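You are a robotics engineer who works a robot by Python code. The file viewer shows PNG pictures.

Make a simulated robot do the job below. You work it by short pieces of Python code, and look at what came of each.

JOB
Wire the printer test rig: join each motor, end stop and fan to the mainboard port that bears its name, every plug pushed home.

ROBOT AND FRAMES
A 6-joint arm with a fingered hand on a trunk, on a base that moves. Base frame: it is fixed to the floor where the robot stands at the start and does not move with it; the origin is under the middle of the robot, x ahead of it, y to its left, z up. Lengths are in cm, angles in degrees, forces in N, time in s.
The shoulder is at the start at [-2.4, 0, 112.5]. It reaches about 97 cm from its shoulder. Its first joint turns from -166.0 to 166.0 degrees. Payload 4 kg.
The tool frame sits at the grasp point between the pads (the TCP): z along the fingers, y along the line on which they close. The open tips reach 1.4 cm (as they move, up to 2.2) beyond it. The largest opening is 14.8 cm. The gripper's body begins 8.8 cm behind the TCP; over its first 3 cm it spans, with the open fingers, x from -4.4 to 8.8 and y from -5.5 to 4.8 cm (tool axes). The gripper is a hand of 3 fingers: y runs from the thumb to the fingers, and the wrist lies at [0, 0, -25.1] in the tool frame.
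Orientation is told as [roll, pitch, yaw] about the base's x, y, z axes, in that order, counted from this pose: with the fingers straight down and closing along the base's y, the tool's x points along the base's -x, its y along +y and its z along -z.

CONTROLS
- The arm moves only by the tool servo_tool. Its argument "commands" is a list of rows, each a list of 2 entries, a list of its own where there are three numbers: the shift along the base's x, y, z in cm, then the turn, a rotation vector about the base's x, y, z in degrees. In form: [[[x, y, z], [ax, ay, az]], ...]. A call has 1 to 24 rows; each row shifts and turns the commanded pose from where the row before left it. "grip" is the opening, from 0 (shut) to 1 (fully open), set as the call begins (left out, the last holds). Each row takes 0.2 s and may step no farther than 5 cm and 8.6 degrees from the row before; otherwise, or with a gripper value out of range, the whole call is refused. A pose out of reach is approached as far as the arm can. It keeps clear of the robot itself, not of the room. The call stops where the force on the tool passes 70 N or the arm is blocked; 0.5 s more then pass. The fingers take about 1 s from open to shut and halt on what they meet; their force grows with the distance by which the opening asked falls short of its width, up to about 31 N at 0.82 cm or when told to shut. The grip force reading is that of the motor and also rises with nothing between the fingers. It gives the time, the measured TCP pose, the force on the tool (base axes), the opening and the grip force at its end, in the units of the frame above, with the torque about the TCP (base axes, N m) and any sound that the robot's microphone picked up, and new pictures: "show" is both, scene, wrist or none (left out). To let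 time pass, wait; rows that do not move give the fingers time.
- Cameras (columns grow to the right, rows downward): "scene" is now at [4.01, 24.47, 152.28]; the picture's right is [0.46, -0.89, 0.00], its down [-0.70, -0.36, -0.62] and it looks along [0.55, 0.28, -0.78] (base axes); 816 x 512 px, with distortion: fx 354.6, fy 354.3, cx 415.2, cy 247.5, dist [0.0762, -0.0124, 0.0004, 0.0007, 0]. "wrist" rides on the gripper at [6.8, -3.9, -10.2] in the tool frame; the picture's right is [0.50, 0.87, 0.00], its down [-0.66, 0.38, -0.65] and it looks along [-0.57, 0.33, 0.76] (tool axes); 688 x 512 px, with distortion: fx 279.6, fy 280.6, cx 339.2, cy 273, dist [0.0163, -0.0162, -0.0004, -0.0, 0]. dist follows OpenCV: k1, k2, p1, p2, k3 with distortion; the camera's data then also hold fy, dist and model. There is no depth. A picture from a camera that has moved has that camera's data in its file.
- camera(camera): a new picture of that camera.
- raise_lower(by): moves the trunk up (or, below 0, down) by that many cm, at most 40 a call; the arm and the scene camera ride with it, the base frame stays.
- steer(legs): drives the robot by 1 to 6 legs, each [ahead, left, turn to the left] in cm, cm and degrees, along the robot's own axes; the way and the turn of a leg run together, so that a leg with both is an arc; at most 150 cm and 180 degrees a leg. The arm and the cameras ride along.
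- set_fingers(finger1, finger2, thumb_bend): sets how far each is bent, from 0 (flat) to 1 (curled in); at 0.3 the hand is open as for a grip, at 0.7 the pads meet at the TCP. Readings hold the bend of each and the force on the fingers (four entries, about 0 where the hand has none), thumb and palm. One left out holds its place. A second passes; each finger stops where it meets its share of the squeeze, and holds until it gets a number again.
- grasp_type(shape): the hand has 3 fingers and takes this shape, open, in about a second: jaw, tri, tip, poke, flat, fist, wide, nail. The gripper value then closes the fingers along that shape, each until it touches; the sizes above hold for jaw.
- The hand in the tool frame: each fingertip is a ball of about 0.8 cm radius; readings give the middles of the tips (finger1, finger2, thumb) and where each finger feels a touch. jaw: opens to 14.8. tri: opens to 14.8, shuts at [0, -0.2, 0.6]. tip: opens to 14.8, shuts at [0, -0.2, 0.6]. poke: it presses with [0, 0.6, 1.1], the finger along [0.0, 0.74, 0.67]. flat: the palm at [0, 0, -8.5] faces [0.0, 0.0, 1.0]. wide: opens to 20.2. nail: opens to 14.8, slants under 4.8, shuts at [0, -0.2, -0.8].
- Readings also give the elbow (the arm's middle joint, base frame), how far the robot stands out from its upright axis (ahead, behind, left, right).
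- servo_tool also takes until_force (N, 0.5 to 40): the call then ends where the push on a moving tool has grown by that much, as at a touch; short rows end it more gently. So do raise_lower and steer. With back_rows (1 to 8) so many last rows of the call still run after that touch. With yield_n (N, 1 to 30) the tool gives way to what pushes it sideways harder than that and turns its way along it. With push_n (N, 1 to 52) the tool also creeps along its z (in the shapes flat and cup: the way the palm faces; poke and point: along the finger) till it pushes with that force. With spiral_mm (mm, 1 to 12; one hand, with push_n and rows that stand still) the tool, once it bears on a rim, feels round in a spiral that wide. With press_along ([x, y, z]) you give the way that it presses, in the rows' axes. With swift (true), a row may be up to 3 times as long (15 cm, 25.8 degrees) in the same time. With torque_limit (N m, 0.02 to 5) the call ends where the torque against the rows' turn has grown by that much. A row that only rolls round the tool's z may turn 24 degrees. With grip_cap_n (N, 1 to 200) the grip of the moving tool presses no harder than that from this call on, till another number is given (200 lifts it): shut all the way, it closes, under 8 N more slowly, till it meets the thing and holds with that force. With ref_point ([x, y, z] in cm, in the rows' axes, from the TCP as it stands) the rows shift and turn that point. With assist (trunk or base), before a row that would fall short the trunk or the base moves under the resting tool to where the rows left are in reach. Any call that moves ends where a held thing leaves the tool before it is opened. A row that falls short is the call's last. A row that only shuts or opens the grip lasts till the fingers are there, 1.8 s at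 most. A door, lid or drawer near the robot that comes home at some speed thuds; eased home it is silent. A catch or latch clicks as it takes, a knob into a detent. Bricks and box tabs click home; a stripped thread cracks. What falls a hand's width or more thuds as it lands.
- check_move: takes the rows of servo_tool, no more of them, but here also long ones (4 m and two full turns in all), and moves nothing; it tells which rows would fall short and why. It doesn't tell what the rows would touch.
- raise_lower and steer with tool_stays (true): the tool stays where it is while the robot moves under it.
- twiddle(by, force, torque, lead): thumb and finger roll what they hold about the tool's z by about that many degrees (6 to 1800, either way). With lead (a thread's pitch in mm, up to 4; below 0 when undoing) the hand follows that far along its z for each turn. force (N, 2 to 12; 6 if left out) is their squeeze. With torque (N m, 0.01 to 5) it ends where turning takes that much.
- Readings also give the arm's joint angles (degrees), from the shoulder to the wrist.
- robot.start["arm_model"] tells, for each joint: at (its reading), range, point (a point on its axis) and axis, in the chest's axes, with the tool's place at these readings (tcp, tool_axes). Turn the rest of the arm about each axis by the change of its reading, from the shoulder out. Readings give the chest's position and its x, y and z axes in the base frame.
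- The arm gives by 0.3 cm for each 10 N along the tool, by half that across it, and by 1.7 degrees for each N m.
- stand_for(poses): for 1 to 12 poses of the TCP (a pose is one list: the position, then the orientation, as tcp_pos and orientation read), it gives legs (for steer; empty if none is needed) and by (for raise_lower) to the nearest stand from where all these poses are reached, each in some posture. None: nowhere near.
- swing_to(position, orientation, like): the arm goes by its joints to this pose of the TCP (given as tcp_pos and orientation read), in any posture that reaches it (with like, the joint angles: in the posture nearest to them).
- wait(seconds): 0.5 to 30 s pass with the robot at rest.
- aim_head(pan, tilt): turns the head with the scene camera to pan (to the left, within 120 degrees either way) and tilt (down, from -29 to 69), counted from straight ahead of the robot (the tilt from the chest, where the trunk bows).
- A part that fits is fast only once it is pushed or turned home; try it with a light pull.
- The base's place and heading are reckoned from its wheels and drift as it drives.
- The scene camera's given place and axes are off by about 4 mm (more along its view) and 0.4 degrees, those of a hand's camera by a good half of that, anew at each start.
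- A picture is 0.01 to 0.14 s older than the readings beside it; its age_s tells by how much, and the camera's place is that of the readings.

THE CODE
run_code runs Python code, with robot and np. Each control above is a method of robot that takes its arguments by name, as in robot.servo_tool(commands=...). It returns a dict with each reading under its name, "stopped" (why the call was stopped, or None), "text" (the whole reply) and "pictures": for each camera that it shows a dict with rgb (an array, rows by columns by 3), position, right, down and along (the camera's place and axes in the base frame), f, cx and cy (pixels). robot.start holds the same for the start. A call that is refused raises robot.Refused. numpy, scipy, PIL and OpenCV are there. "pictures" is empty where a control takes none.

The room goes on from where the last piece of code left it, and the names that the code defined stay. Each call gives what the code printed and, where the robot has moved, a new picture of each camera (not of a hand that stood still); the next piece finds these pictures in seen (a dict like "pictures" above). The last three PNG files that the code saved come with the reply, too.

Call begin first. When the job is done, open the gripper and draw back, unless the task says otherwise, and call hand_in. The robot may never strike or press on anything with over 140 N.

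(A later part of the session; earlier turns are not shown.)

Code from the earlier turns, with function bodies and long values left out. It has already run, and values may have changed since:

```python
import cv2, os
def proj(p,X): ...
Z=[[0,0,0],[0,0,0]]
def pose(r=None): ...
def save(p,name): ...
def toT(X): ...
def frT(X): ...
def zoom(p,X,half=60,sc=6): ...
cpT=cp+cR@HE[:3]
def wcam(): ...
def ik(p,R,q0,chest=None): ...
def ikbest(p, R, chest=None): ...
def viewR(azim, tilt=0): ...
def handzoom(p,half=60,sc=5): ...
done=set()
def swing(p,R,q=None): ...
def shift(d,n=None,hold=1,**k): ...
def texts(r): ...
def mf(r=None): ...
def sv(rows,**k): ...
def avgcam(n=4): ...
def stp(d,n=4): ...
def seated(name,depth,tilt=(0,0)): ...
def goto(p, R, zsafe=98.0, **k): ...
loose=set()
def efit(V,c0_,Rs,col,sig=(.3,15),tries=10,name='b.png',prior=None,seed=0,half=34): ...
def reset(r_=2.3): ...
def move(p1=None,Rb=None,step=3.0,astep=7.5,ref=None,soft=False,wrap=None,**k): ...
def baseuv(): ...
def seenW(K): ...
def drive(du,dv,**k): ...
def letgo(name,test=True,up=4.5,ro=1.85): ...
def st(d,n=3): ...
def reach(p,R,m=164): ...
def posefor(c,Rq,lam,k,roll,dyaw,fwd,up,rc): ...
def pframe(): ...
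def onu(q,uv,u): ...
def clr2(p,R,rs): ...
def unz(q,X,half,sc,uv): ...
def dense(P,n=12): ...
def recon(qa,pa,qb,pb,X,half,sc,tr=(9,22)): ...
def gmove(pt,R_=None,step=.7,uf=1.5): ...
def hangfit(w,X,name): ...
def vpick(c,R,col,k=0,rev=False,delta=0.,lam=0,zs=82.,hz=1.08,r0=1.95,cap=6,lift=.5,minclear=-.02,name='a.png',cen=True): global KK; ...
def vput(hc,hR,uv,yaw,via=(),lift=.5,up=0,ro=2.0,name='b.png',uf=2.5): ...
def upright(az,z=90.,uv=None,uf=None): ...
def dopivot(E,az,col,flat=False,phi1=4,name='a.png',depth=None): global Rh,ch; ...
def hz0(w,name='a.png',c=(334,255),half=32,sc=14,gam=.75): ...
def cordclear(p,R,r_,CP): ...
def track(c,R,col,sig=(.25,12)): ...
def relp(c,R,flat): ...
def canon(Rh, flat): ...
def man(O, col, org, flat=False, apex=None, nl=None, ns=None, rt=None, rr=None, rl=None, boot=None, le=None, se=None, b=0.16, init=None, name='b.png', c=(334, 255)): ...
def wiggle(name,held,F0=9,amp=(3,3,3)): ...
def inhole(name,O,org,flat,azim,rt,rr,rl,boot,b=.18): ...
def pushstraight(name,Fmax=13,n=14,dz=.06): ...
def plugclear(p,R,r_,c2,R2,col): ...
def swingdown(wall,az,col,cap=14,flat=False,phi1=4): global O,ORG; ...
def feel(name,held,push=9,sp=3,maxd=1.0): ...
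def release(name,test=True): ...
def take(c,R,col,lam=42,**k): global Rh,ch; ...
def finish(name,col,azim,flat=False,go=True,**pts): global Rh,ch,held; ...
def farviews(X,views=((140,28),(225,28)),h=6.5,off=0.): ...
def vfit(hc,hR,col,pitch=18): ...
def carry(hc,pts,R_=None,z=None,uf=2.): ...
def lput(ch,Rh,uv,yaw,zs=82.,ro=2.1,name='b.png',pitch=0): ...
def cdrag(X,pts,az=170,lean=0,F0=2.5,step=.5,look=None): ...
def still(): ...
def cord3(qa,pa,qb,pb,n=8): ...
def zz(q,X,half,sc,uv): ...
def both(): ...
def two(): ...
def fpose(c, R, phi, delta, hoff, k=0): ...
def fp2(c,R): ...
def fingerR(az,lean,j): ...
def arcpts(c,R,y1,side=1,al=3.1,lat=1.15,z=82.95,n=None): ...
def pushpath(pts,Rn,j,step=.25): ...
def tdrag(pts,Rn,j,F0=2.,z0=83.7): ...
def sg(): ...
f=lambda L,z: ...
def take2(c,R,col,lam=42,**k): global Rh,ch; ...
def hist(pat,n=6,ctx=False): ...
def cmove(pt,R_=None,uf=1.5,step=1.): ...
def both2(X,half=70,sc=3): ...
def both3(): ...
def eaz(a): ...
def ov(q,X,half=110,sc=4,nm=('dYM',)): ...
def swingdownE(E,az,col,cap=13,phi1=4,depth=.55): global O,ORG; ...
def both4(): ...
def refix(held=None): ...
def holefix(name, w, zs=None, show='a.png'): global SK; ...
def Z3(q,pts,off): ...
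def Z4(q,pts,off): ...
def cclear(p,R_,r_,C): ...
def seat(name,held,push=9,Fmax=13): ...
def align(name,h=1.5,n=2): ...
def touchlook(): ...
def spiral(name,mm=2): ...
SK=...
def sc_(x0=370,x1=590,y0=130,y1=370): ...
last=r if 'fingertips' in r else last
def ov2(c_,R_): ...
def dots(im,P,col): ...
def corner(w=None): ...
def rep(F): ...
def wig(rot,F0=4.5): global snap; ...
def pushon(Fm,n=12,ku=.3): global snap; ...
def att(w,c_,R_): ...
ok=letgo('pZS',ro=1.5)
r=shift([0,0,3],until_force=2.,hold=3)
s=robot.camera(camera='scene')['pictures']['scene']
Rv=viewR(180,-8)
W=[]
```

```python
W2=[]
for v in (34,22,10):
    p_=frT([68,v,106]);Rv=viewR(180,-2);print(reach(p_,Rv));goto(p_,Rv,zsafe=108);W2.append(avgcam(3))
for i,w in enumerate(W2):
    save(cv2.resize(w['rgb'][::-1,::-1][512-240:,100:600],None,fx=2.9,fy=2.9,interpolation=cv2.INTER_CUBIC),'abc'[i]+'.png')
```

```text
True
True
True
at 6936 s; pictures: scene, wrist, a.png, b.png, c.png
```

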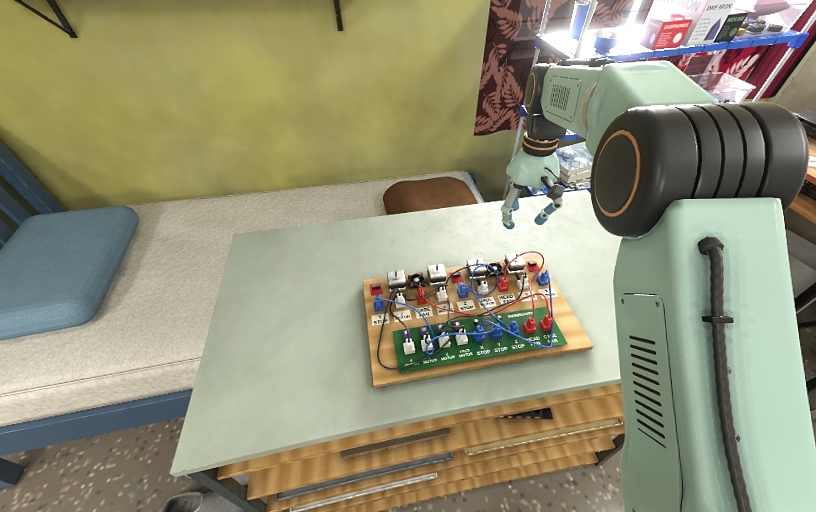

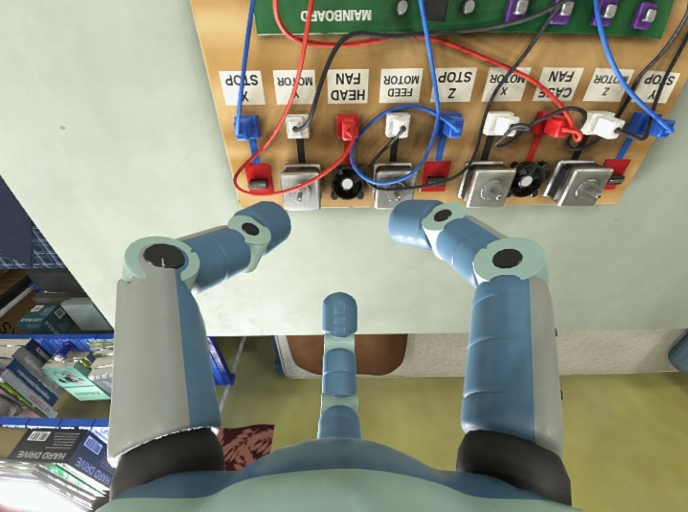

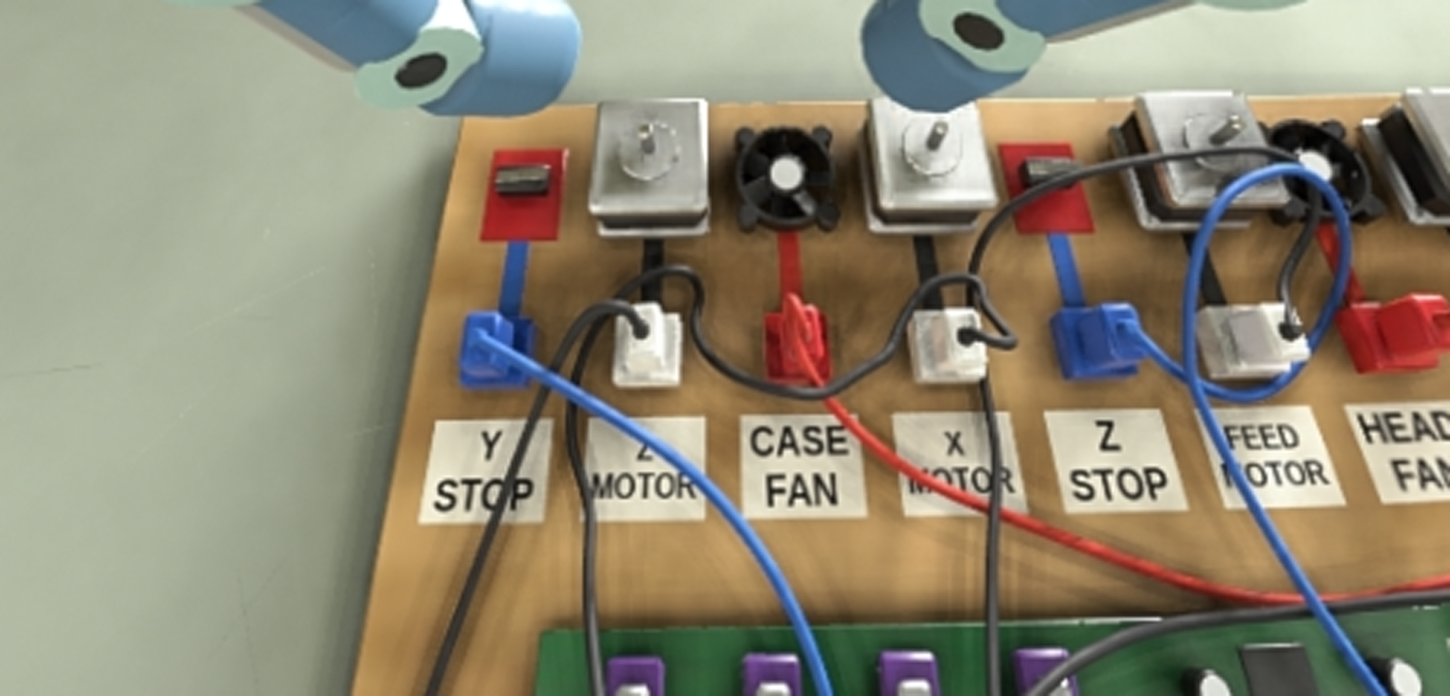

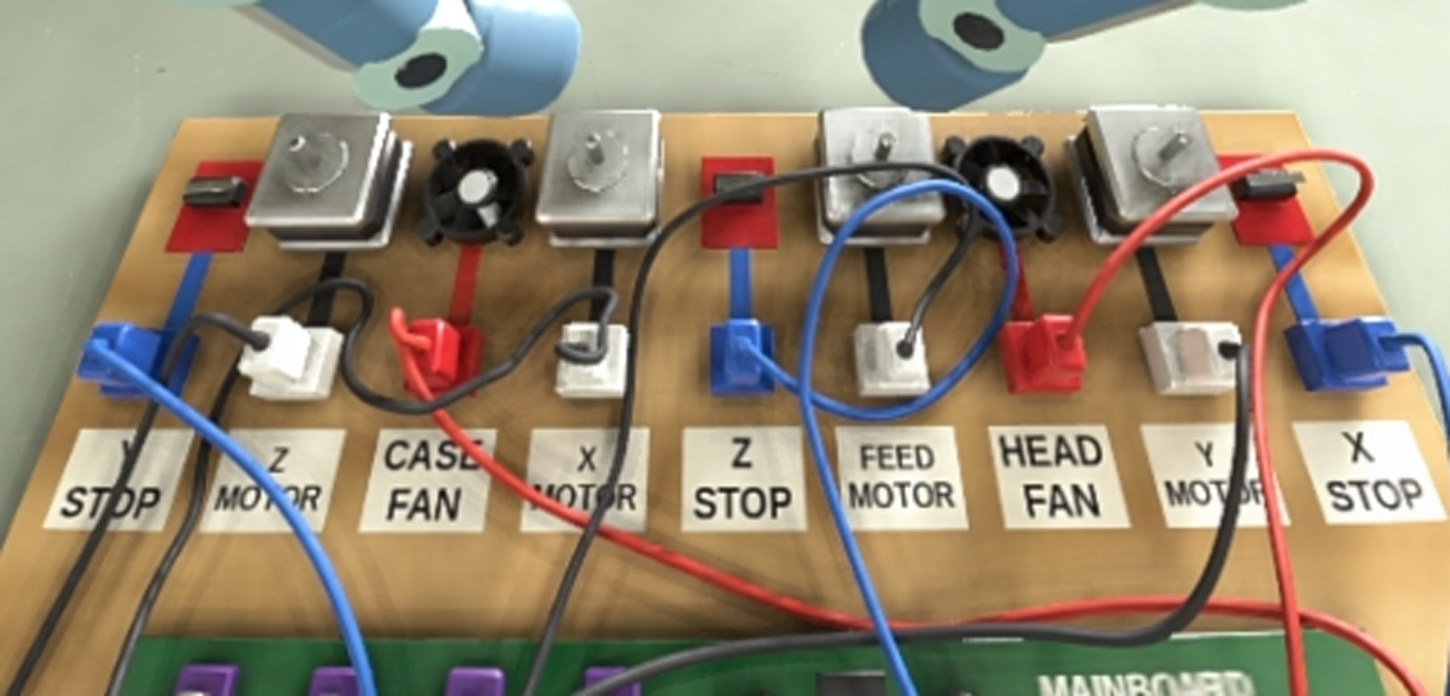

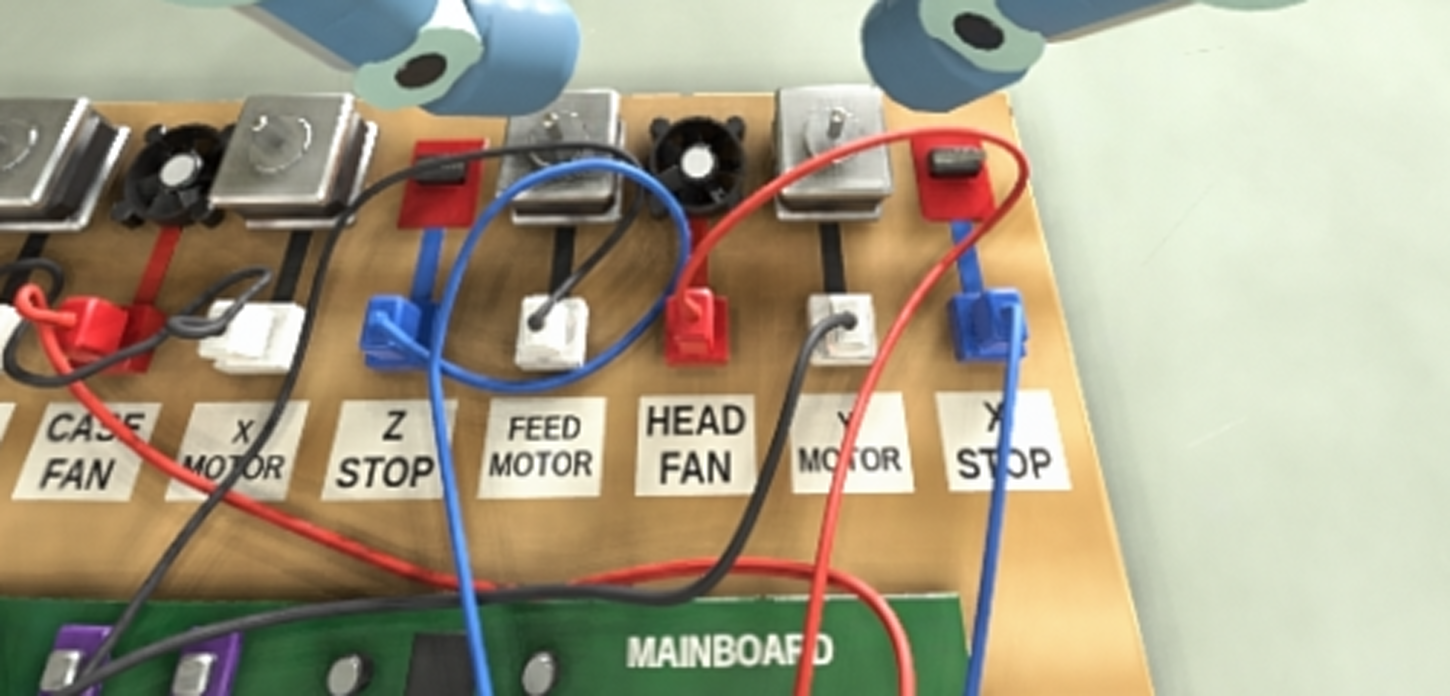

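```python
for ln in (40,50,55):
    Rv=viewR(180,ln)
    for v in (3,21,39):
        p_=frT([50,v,96.5]);print(ln,v,ikbest(p_,Rv),ikbest(p_+frT([9,0,0]),Rv),toT(p_+Rv@cpT).round(1))
```

```text
40 3 (array([ 36.,  15.,   0., 138., 118.,  29., 152.]), True) (array([ 29.,  22.,   0., 124., 113.,  22., 165.]), True) [36.8  3.  99. ]
40 21 (array([  2.,   9.,   0., 149., 176.,  25., 122.]), True) (array([  2.,  17.,   0., 133., 176.,  17., 123.]), True) [36.8 21.  99. ]
40 39 (array([ -33.,   14.,    0.,  140., -123.,   29.,   91.]), True) (array([ -26.,   21.,    0.,  126., -119.,   21.,   79.]), True) [36.8 39.  99. ]
50 3 (array([ 39.,  19.,   0., 143., 131.,  44., 136.]), True) (array([ 31.,  24.,   0., 129., 133.,  36., 143.]), True) [36.6  3.  96.7]
50 21 (array([  3.,  14.,   0., 154., 177.,  45., 121.]), True) (array([  2.,  19.,   0., 139., 177.,  35., 121.]), True) [36.6 21.  96.7]
50 39 (array([ -36.,   18.,    0.,  145., -135.,   44.,  106.]), True) (array([ -27.,   23.,    0.,  131., -138.,   36.,  100.]), True) [36.6 39.  96.7]
55 3 (array([ 41.,  22.,   0., 144., 134.,  52., 131.]), True) (array([ 31.,  26.,   0., 131., 138.,  44., 137.]), True) [36.6  3.  95.5]
55 21 (array([  3.,  18.,   0., 156., 177.,  56., 120.]), True) (array([  2.,  22.,   0., 141., 178.,  45., 121.]), True) [36.6 21.  95.5]
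55 39 (array([ -37.,   21.,    0.,  147., -138.,   53.,  111.]), True) (array([ -28.,   25.,    0.,  133., -143.,   44.,  105.]), True) [36.6 39.  95.5]
at 6936 s; pictures: none, as the robot has not moved
```

```python
drive(-11,0);print(baseuv())
Rv=viewR(180,50)
def ikn(p,R,j1=0):
    q,e=ik(p,R,[j1,20,0,135,0,-33,-60]);return q.round(),round(e,2)
for v in (3,21,39): print(v,ikn(frT([50,v,96.5]),Rv),ikn(frT([50,v,106]),Rv),ikn(frT([60,v,100]),Rv))
```

```text
base [-1.24 21.46] 24.5 None
[-1.24 21.46]
3 (array([ 29.,  25.,   0., 126., -47., -34., -36.]), np.float64(0.02)) (array([ 30.,  12.,   0., 124., -69., -27., -10.]), np.float64(0.0)) (array([ 24.,  29.,   0., 108., -60., -23., -15.]), np.float64(0.0))
21 (array([  2.,  21.,   0., 135.,  -3., -33., -59.]), np.float64(0.0)) (array([  2.,   6.,   0., 133.,  -5., -16., -56.]), np.float64(0.0)) (array([  1.,  24.,   0., 116.,  -4., -18., -57.]), np.float64(0.0))
39 (array([-26.,  24.,   0., 128.,  42., -34., -82.]), np.float64(0.0)) (array([ -27.,   11.,    0.,  126.,   65.,  -25., -107.]), np.float64(0.0)) (array([ -21.,   28.,    0.,  110.,   55.,  -22., -101.]), np.float64(0.0))
at 6938 s; pictures: scene, wrist
```

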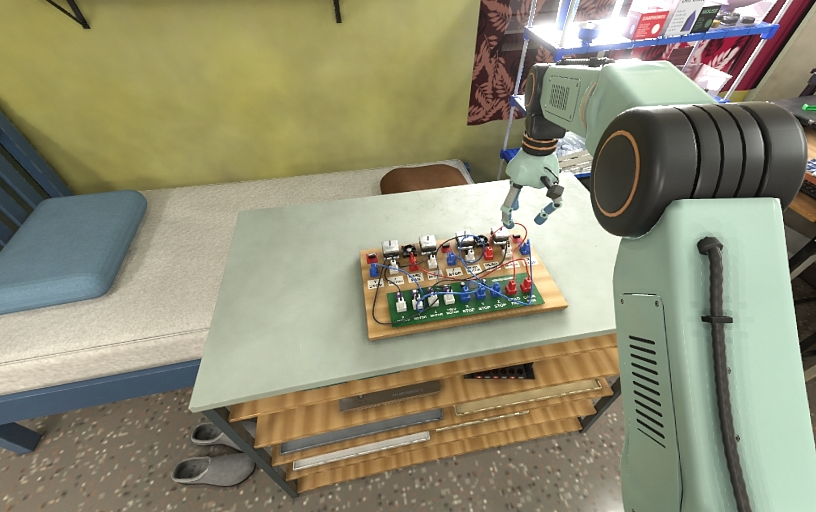

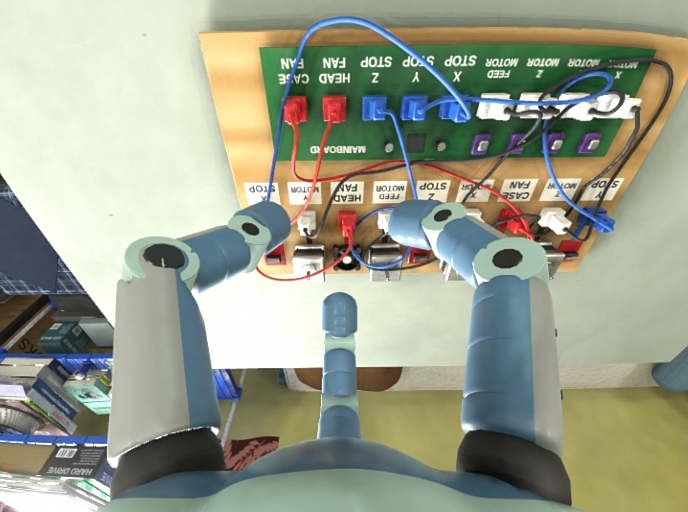

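```python
swing(frT([48,21,106]),Rv,q=[2,5,0,135,-5,-18,-56]);print(last['joint angles'])
move(frT([47,21,97.5]),Rv,step=1.5,wrap=0,until_force=3.);sv([Z]*3);print(mf().round(1),last['joint angles'])
w=avgcam(4);LV=[w]
save(cv2.resize(w['rgb'][::-1,::-1][512-260:,140:560],None,fx=3.4,fy=3.4,interpolation=cv2.INTER_CUBIC),'a.png')
```

```text
[2.1, 3.6, 0.0, 136.8, -5.5, -17.6, -55.9]
[-0.  -0.1  0.1] [1.8, 16.6, 0.0, 140.9, -2.4, -35.0, -59.1]
at 6946 s; pictures: scene, wrist, a.png
```

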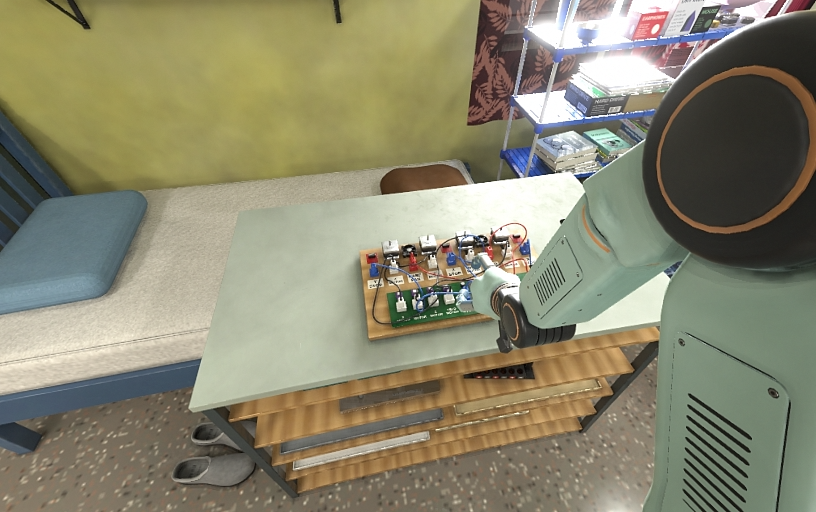

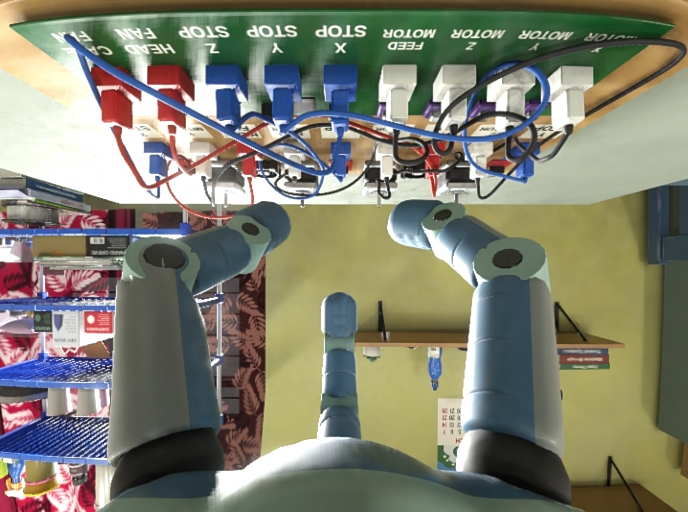

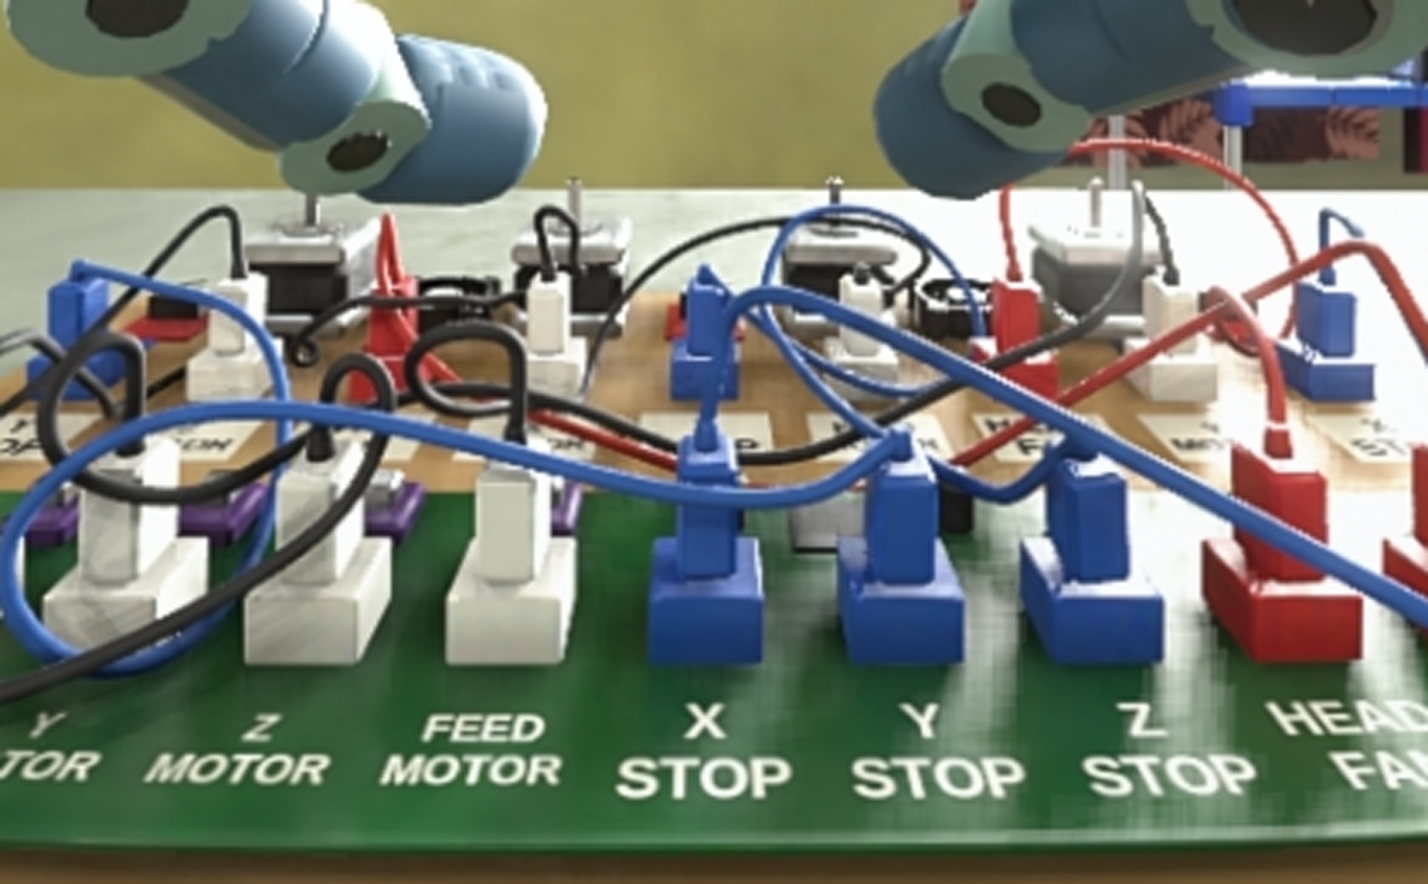

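```python
Rv=viewR(180,52);LV=[]
for v in (13,6,13.2,20,27,34,40):
    move(frT([49,v,96.5]),Rv,step=1.5,wrap=0,until_force=3.);sv([Z]*3);LV.append(avgcam(6))
def front(w,nm,du=.8,res=.0125,hv=1.7,z0=-1.9,z1=3.0):
    X0=SK[nm];vs=np.arange(X0[1]+hv,X0[1]-hv,-res);zs=np.arange(X0[2]+z1,X0[2]+z0,-res);Zg,Vg=np.meshgrid(zs,vs,indexing='ij')
    uv=proj(w,frT(np.stack([Zg*0+X0[0]-du,Vg,Zg],-1).reshape(-1,3))).reshape(Zg.shape+(2,)).astype(np.float32)
    im=cv2.remap(w['rgb'],uv[...,0],uv[...,1],cv2.INTER_CUBIC);cv2.putText(im,nm,(4,20),0,.7,(255,0,255),2);return im
def nearest(nm,L): return min(L,key=lambda w:abs(toT(w['position'])[1]-SK[nm][1]))
rows=[np.hstack([front(nearest(n,LV),n) for n in g]) for g in (('pXM','pYM','pZM','pFM','pXM'),('pXS','pYS','pZS','pHF','pCF'))]
save(np.vstack(rows),'a.png')
rows=[np.hstack([front(nearest(n,LV),n) for n in g]) for g in (('dXM','dYM','dZM','dFM','dXM'),('dXS','dYS','dZS','dHF','dCF'))]
save(np.vstack(rows),'b.png')
```

```text
Traceback (most recent call last):
  File "code748", line 10, in <module>
    save(np.vstack(rows),'a.png')
         ~~~~~~~~~^^^^^^
ValueError: all the input array dimensions except for the concatenation axis must match exactly, but along dimension 1, the array at index 0 has size 1363 and the array at index 1 has size 1360
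at 6973 s; pictures: scene, wrist
```

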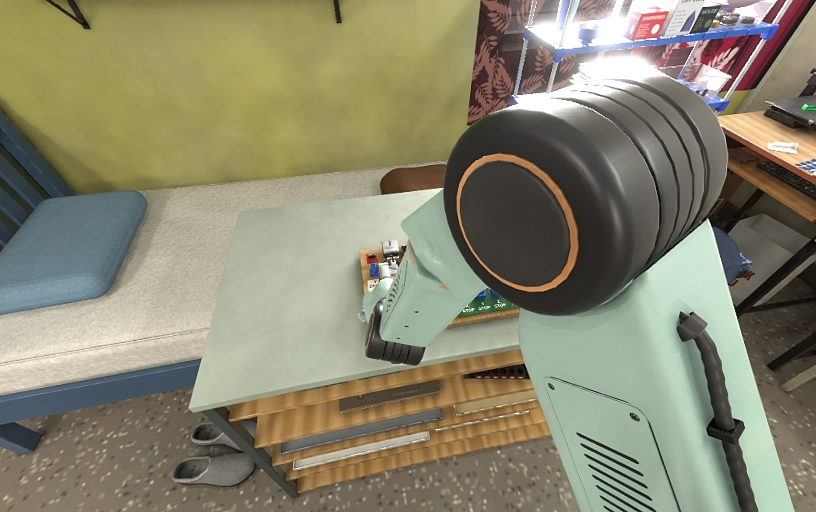

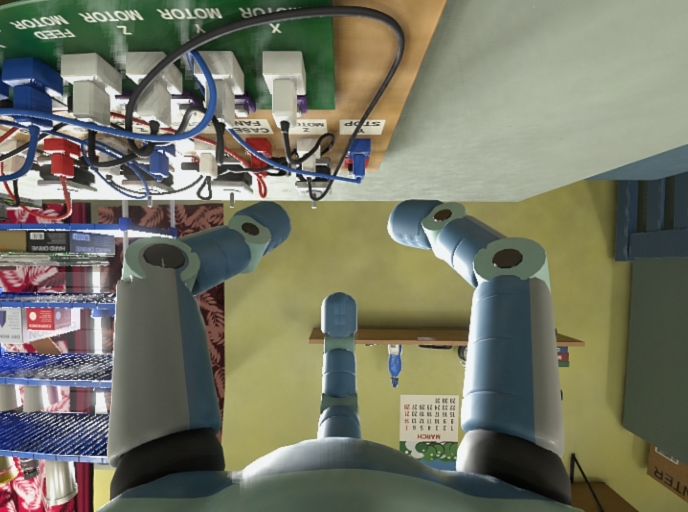

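```python
def front(w,nm,du=.8,res=.0125,nv=272,nz=400,z1=3.1):
    X0=SK[nm];vs=X0[1]+(nv/2-np.arange(nv))*res;zs=X0[2]+z1-np.arange(nz)*res;Zg,Vg=np.meshgrid(zs,vs,indexing='ij')
    uv=proj(w,frT(np.stack([Zg*0+X0[0]-du,Vg,Zg],-1).reshape(-1,3))).reshape(Zg.shape+(2,)).astype(np.float32)
    im=cv2.remap(w['rgb'],uv[...,0],uv[...,1],cv2.INTER_CUBIC);cv2.putText(im,nm,(4,20),0,.7,(255,0,255),2);return im
def mont(L,G,name):
    save(np.vstack([np.hstack([front(nearest(n,L),n) for n in g]) for g in G]),name)
mont(LV,(('pXM','pYM','pZM','pFM','pXM'),('pXS','pYS','pZS','pHF','pCF')),'a.png')
mont(LV,(('dXM','dYM','dZM','dFM','dXM'),('dXS','dYS','dZS','dHF','dCF')),'b.png')
```

```text
at 6973 s; pictures: a.png, b.png
```

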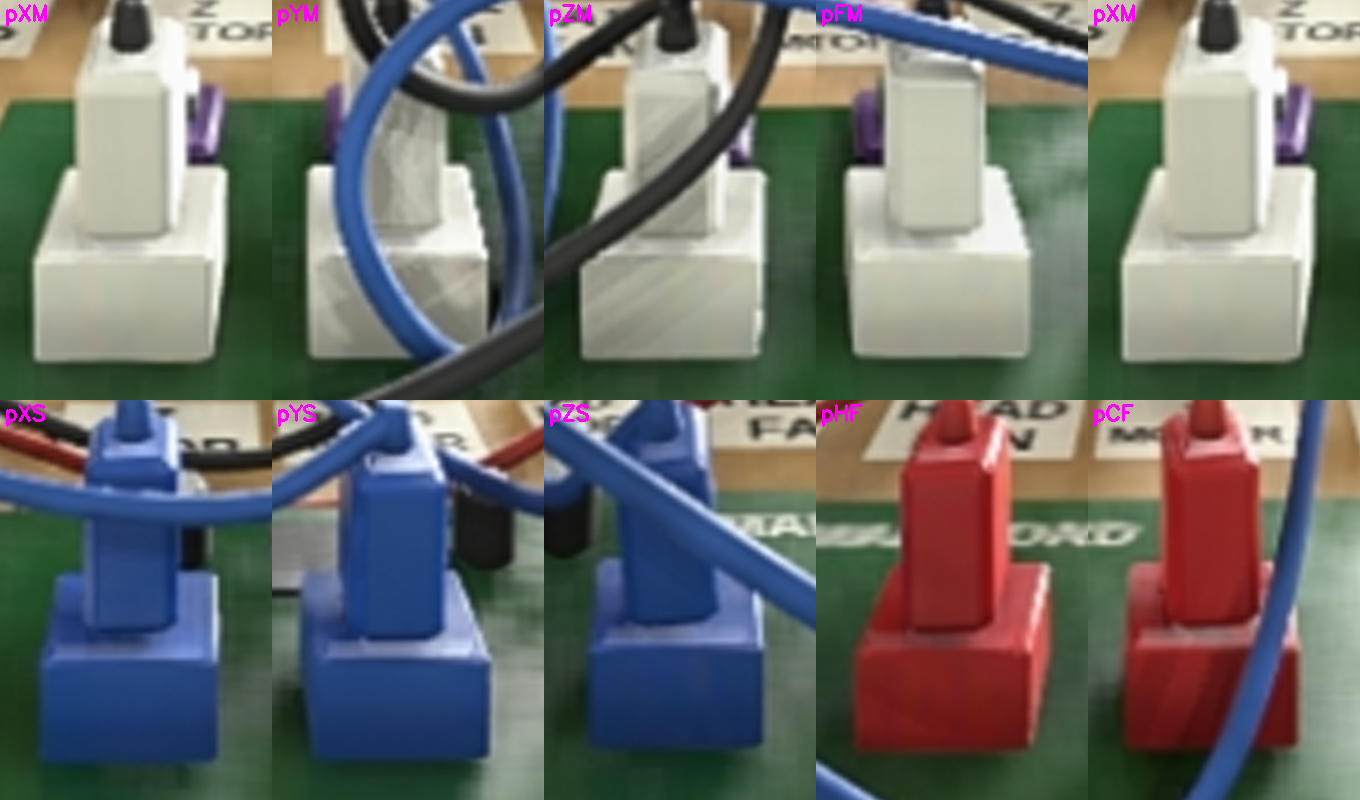

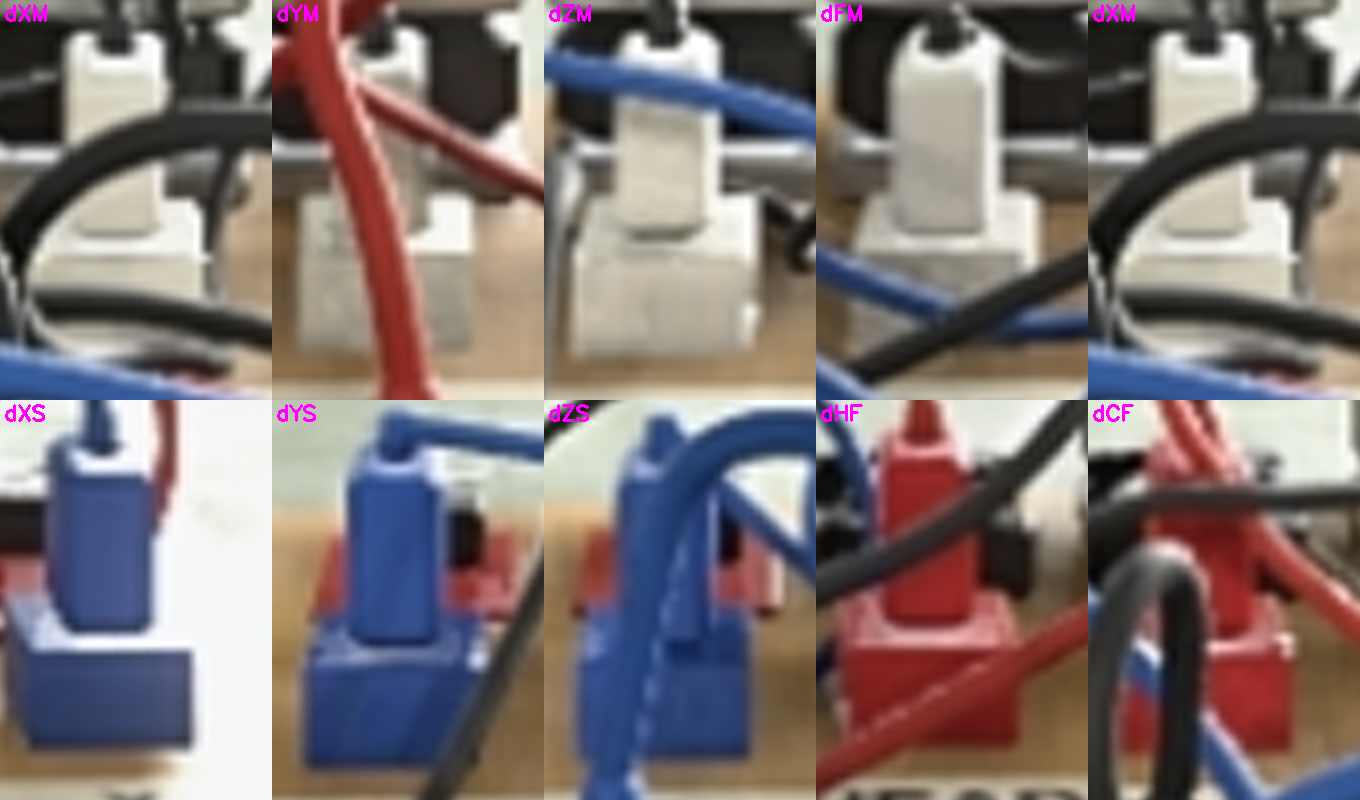

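```python
move(frT([49,30,99]),Rv,step=2,wrap=0,until_force=3.);move(frT([48,21,106]),viewR(180,50),step=2,wrap=0,until_force=3.)
swing(frT([53,21,106]),viewR(180,0));print(last['joint angles'])
sv([Z]*7,grip=0.,grip_cap_n=6)
V=[]
for az,ln in ((150,8),(210,8)):
    R_=viewR(az,ln);goto(frT([56,21,99]),R_,zsafe=104);V.append(avgcam(3))
def plugfix(nm,V,col,name='b.png'):
    c,R=seated(nm,.77);c,R=efit(V,c,[R],col,sig=(.25,4),tries=8,half=24,name=name);m=toT(c+R[:,0]*1.05);print(nm,'shoulder',(m-SK[nm]).round(2),'lean',np.degrees(toT(-R[:,0])[:2]).round(1),'top',(toT(c-R[:,0]*1.05)-SK[nm]).round(2));return c,R
c,R=plugfix('pXS',V,'blue');c1,R1=plugfix('pYS',V,'blue','a.png')
```

```text
[1.2, 26.4, 0.0, 81.6, 0.3, 65.0, -61.2]
efit [(-46, [53.3, 21.05, 87.19], [-29.0, 88.0, -31.0]), (-45, [53.31, 21.05, 87.2], [-13.0, 88.0, -14.0]), (-45, [53.28, 21.06, 87.21], [-23.0, 89.0, -24.0])]
pXS shoulder [0.32 0.05 0.47] lean [-1.4  0.8] top [0.27 0.08 2.57]
efit [(-45, [53.05, 17.14, 87.09], [-34.0, 87.0, -35.0]), (-45, [53.03, 17.17, 87.06], [71.0, 88.0, 70.0]), (-44, [53.03, 17.15, 87.11], [-23.0, 88.0, -22.0])]
pYS shoulder [0.1  0.02 0.37] lean [-2.3  1.6] top [0.01 0.08 2.46]
at 6991 s; pictures: scene, wrist, b.png, a.png
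```

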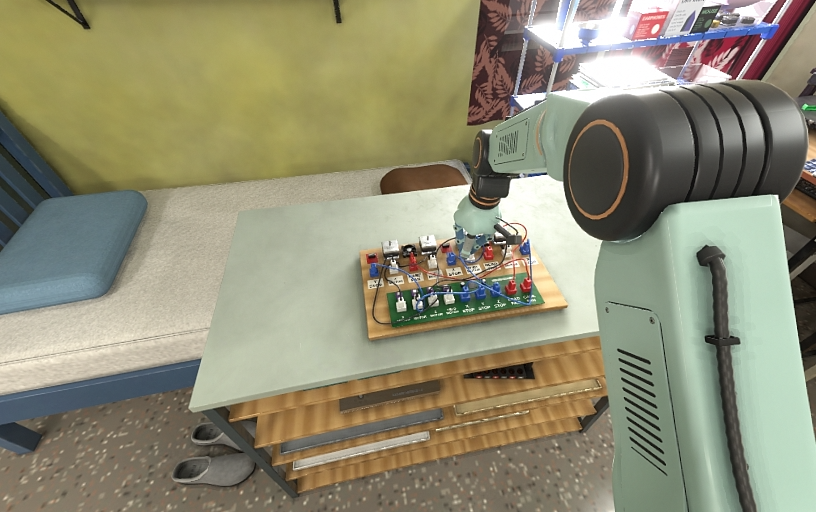

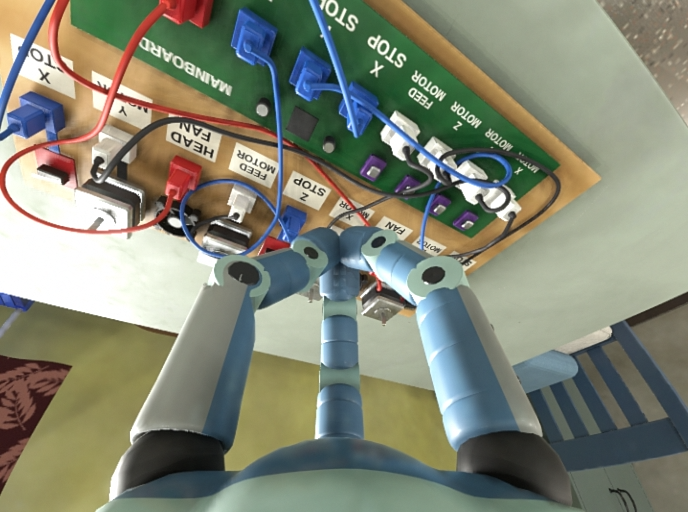

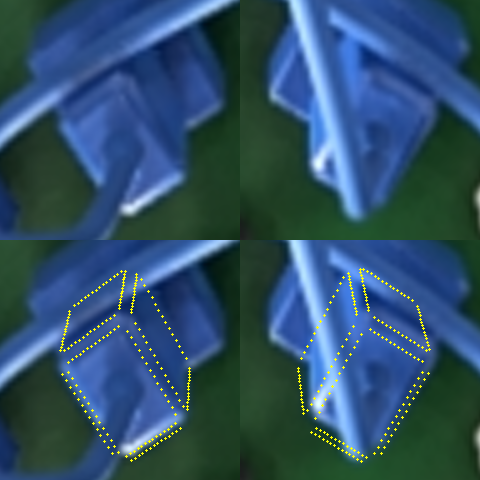

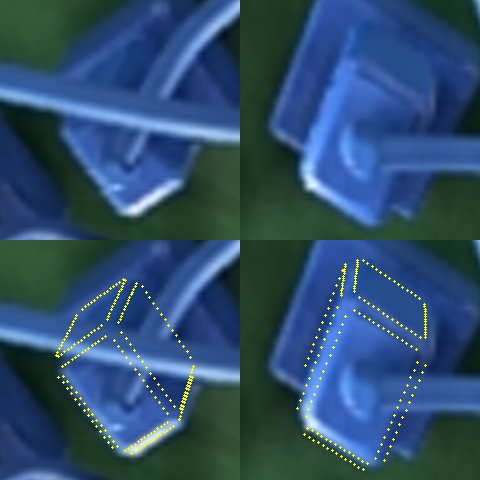

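```python
def press(nm,off,az=180,Fmax=10.5,zs=100):
    Kc=np.array(last['fingertips']).mean(0);R_=viewR(az,0);T0=SK[nm]+[off[0],off[1],2.15]
    goto(frT([T0[0],T0[1],zs])-R_@Kc,R_,zsafe=104);move(frT(T0+[0,0,3])-R_@Kc,R_,step=.8,wrap=0,until_force=2.5)
    for hh in (1.9,1.3): shift(frT(T0+[0,0,hh])-seenW(Kc),n=3,hold=3,until_force=3.)
    g=[wcam()];out=[]
    for i in range(20):
        F=mf();F=stp([*np.clip(F[:2]*.01,-.03,.03),-.1],2);out.append((round(float(F[2]),1),round(float(toT(seenW(Kc))[2]-T0[2]),2),*texts(last)))
        if F[2]>Fmax: break
    g.append(wcam());print(out,F.round(1));shift([0,0,.8],n=3);shift([0,0,zs-pose()[0][2]],until_force=2.,hold=3);print(last['stopped'],mf().round(1),texts(last));g.append(wcam())
    save(np.hstack([handzoom(q,60,4) for q in g]),'a.png')
press('pXS',(.22,.07))
```

```text
Traceback (most recent call last):
  File "code751", line 11, in <module>
    press('pXS',(.22,.07))
    ~~~~~^^^^^^^^^^^^^^^^^
  File "code751", line 7, in press
    F=mf();F=stp([*np.clip(F[:2]*.01,-.03,.03),-.1],2);out.append((round(float(F[2]),1),round(float(toT(seenW(Kc))[2]-T0[2]),2),*texts(last)))
  File "code59", line 2, in mf
    def mf(r=None): return toT((r or last)['mean force'])
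                               ~~~~~~~~~~~^^^^^^^^^^^^^^
KeyError: 'mean force'
at 6999 s; pictures: scene, wrist
```

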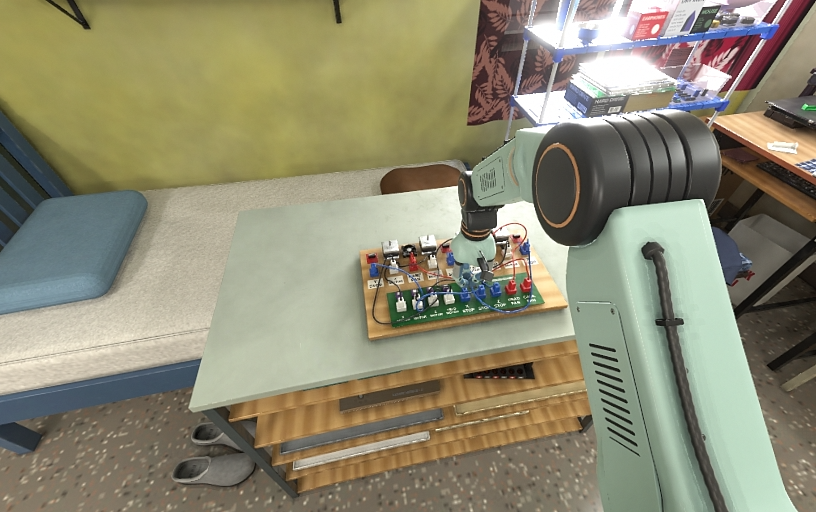

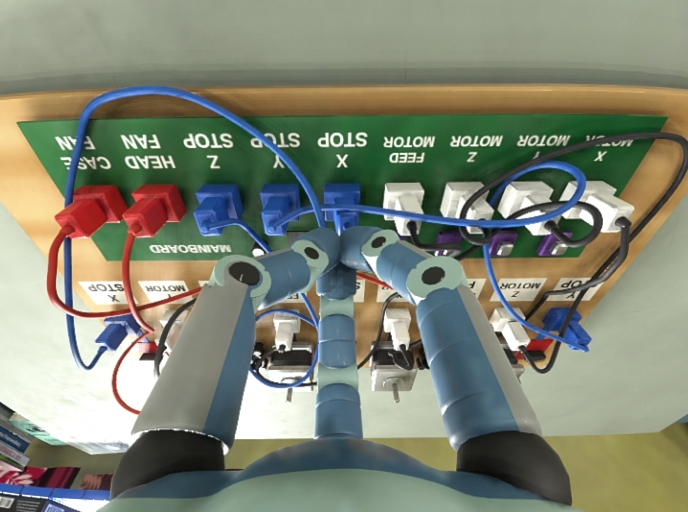

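```python
print(last['stopped']);sv([Z]*3);Kc=np.array(last['fingertips']).mean(0);T0=SK['pXS']+[.22,.07,2.15]
print(mf().round(1),(toT(seenW(Kc))-T0).round(2),last['finger forces'],np.round(last['fingertips'],2).tolist())
w=avgcam(2);save(handzoom(w,60,7),'a.png')
s=robot.camera(camera='scene')['pictures']['scene'];save(zoom(s,frT(T0),30,12)[0],'b.png')
```

```text
stopped in row 2: the force on the tool changed by as much as was asked; the commanded pose now lies on the row's line, as far along as the tool got
[ 0.2 -0.6  2. ] [-0.08 -0.12  2.9 ] [0.0, 0.1, 0.0, 0.0, 0.1, 0.1] [[0.6, 0.35, 0.65], [-0.51, 0.1, 0.76], [-0.02, -0.68, 0.66]]
at 6999 s; pictures: scene, wrist, a.png, b.png
```

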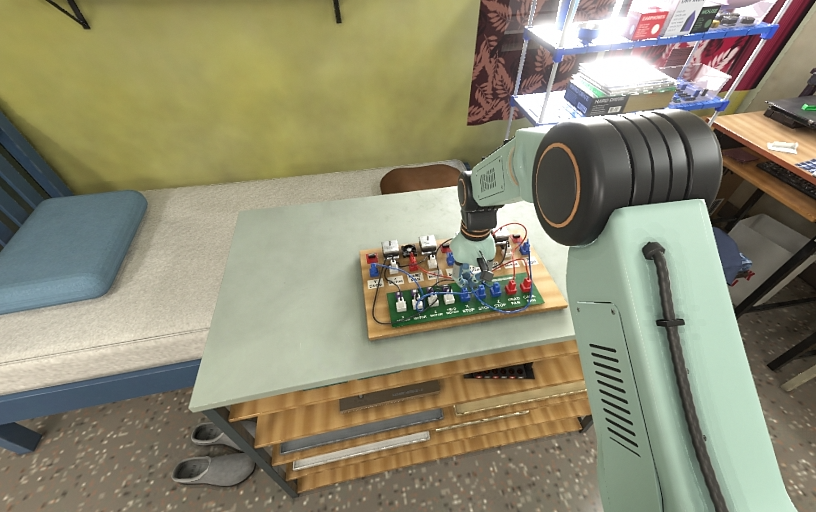

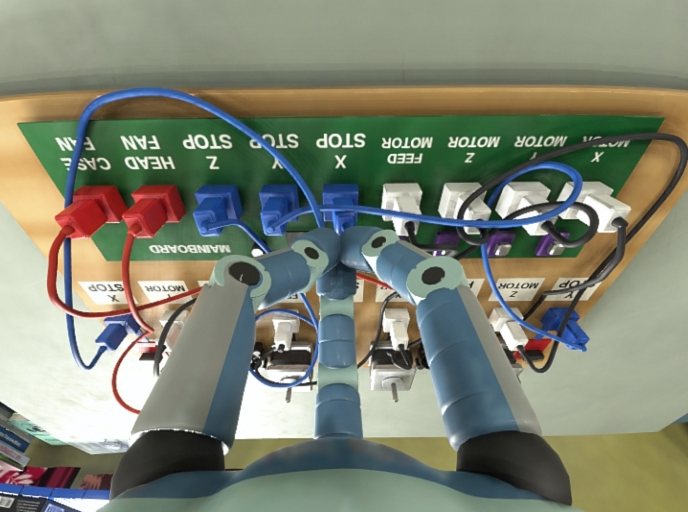

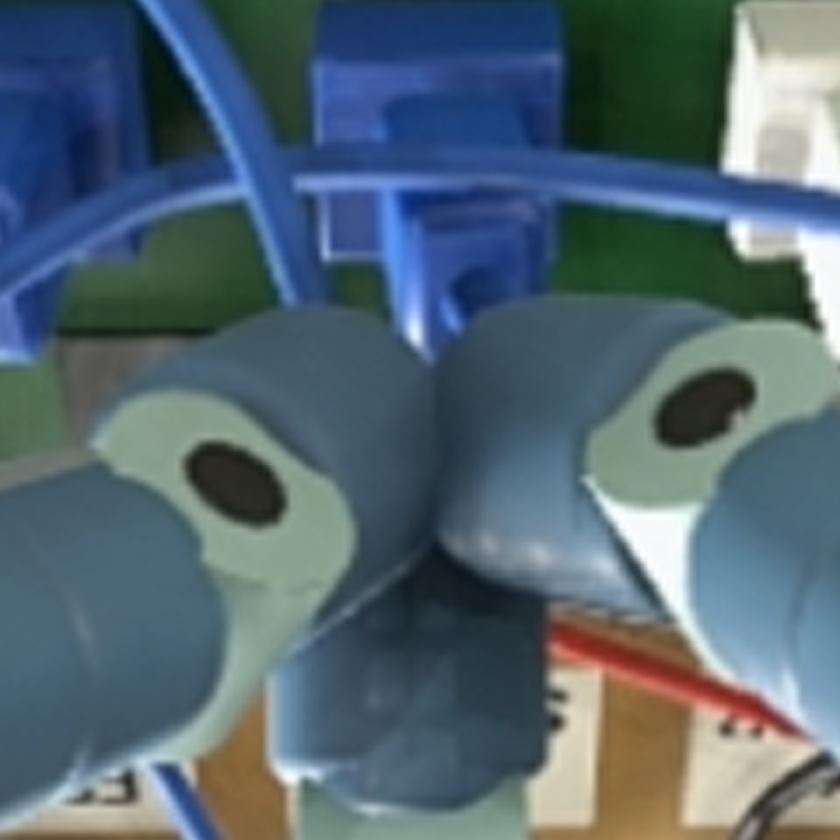

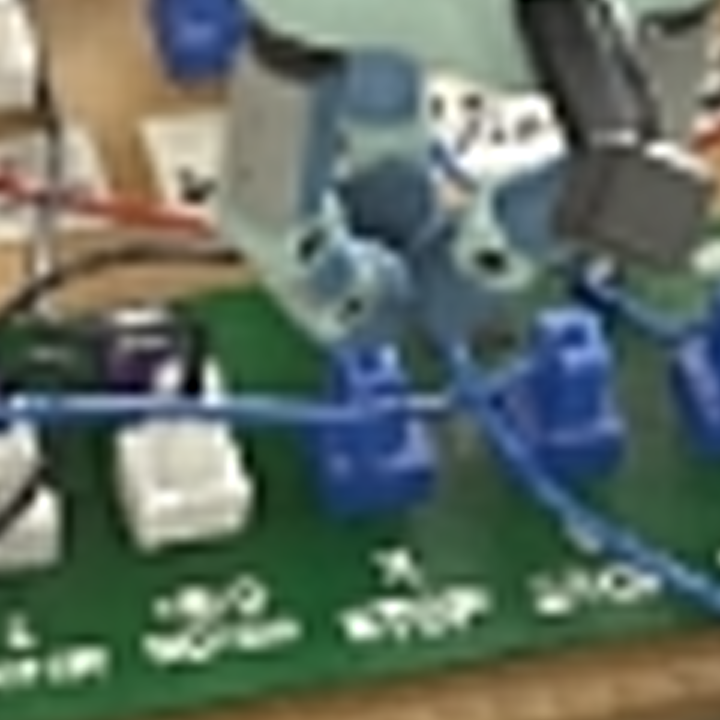

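```python
shift([0,0,1.5],n=3,hold=2)
def to(d,n=4,uf=2.5):
    r=shift(frT(T0+d)-seenW(Kc),n=n,hold=1,until_force=uf);st_=r['stopped'];sv([Z]*3);print(d,bool(st_),mf().round(1),(toT(seenW(Kc))-T0).round(2),texts(r));return not st_
g=[]
ok=to([1.6,1.2,4.4]) and to([1.6,1.2,1.7],6);g.append(wcam())
if ok: ok=to([.8,.6,1.6]);g.append(wcam())
if ok: ok=to([0,0,1.6]);g.append(wcam())
save(np.hstack([handzoom(q,60,4) for q in g]),'a.png')
```

```text
[1.6, 1.2, 4.4] False [-0.3 -0.2  0. ] [1.55 1.03 4.58] []
[1.6, 1.2, 1.7] False [ 0.3  0.1 -0. ] [1.57 1.24 1.68] []
[0.8, 0.6, 1.6] False [-0.2  0.2 -0. ] [0.93 0.66 1.48] []
[0, 0, 1.6] False [ 2.2  1.4 -0. ] [0.03 0.15 1.7 ] []
at 7009 s; pictures: scene, wrist, a.png
```

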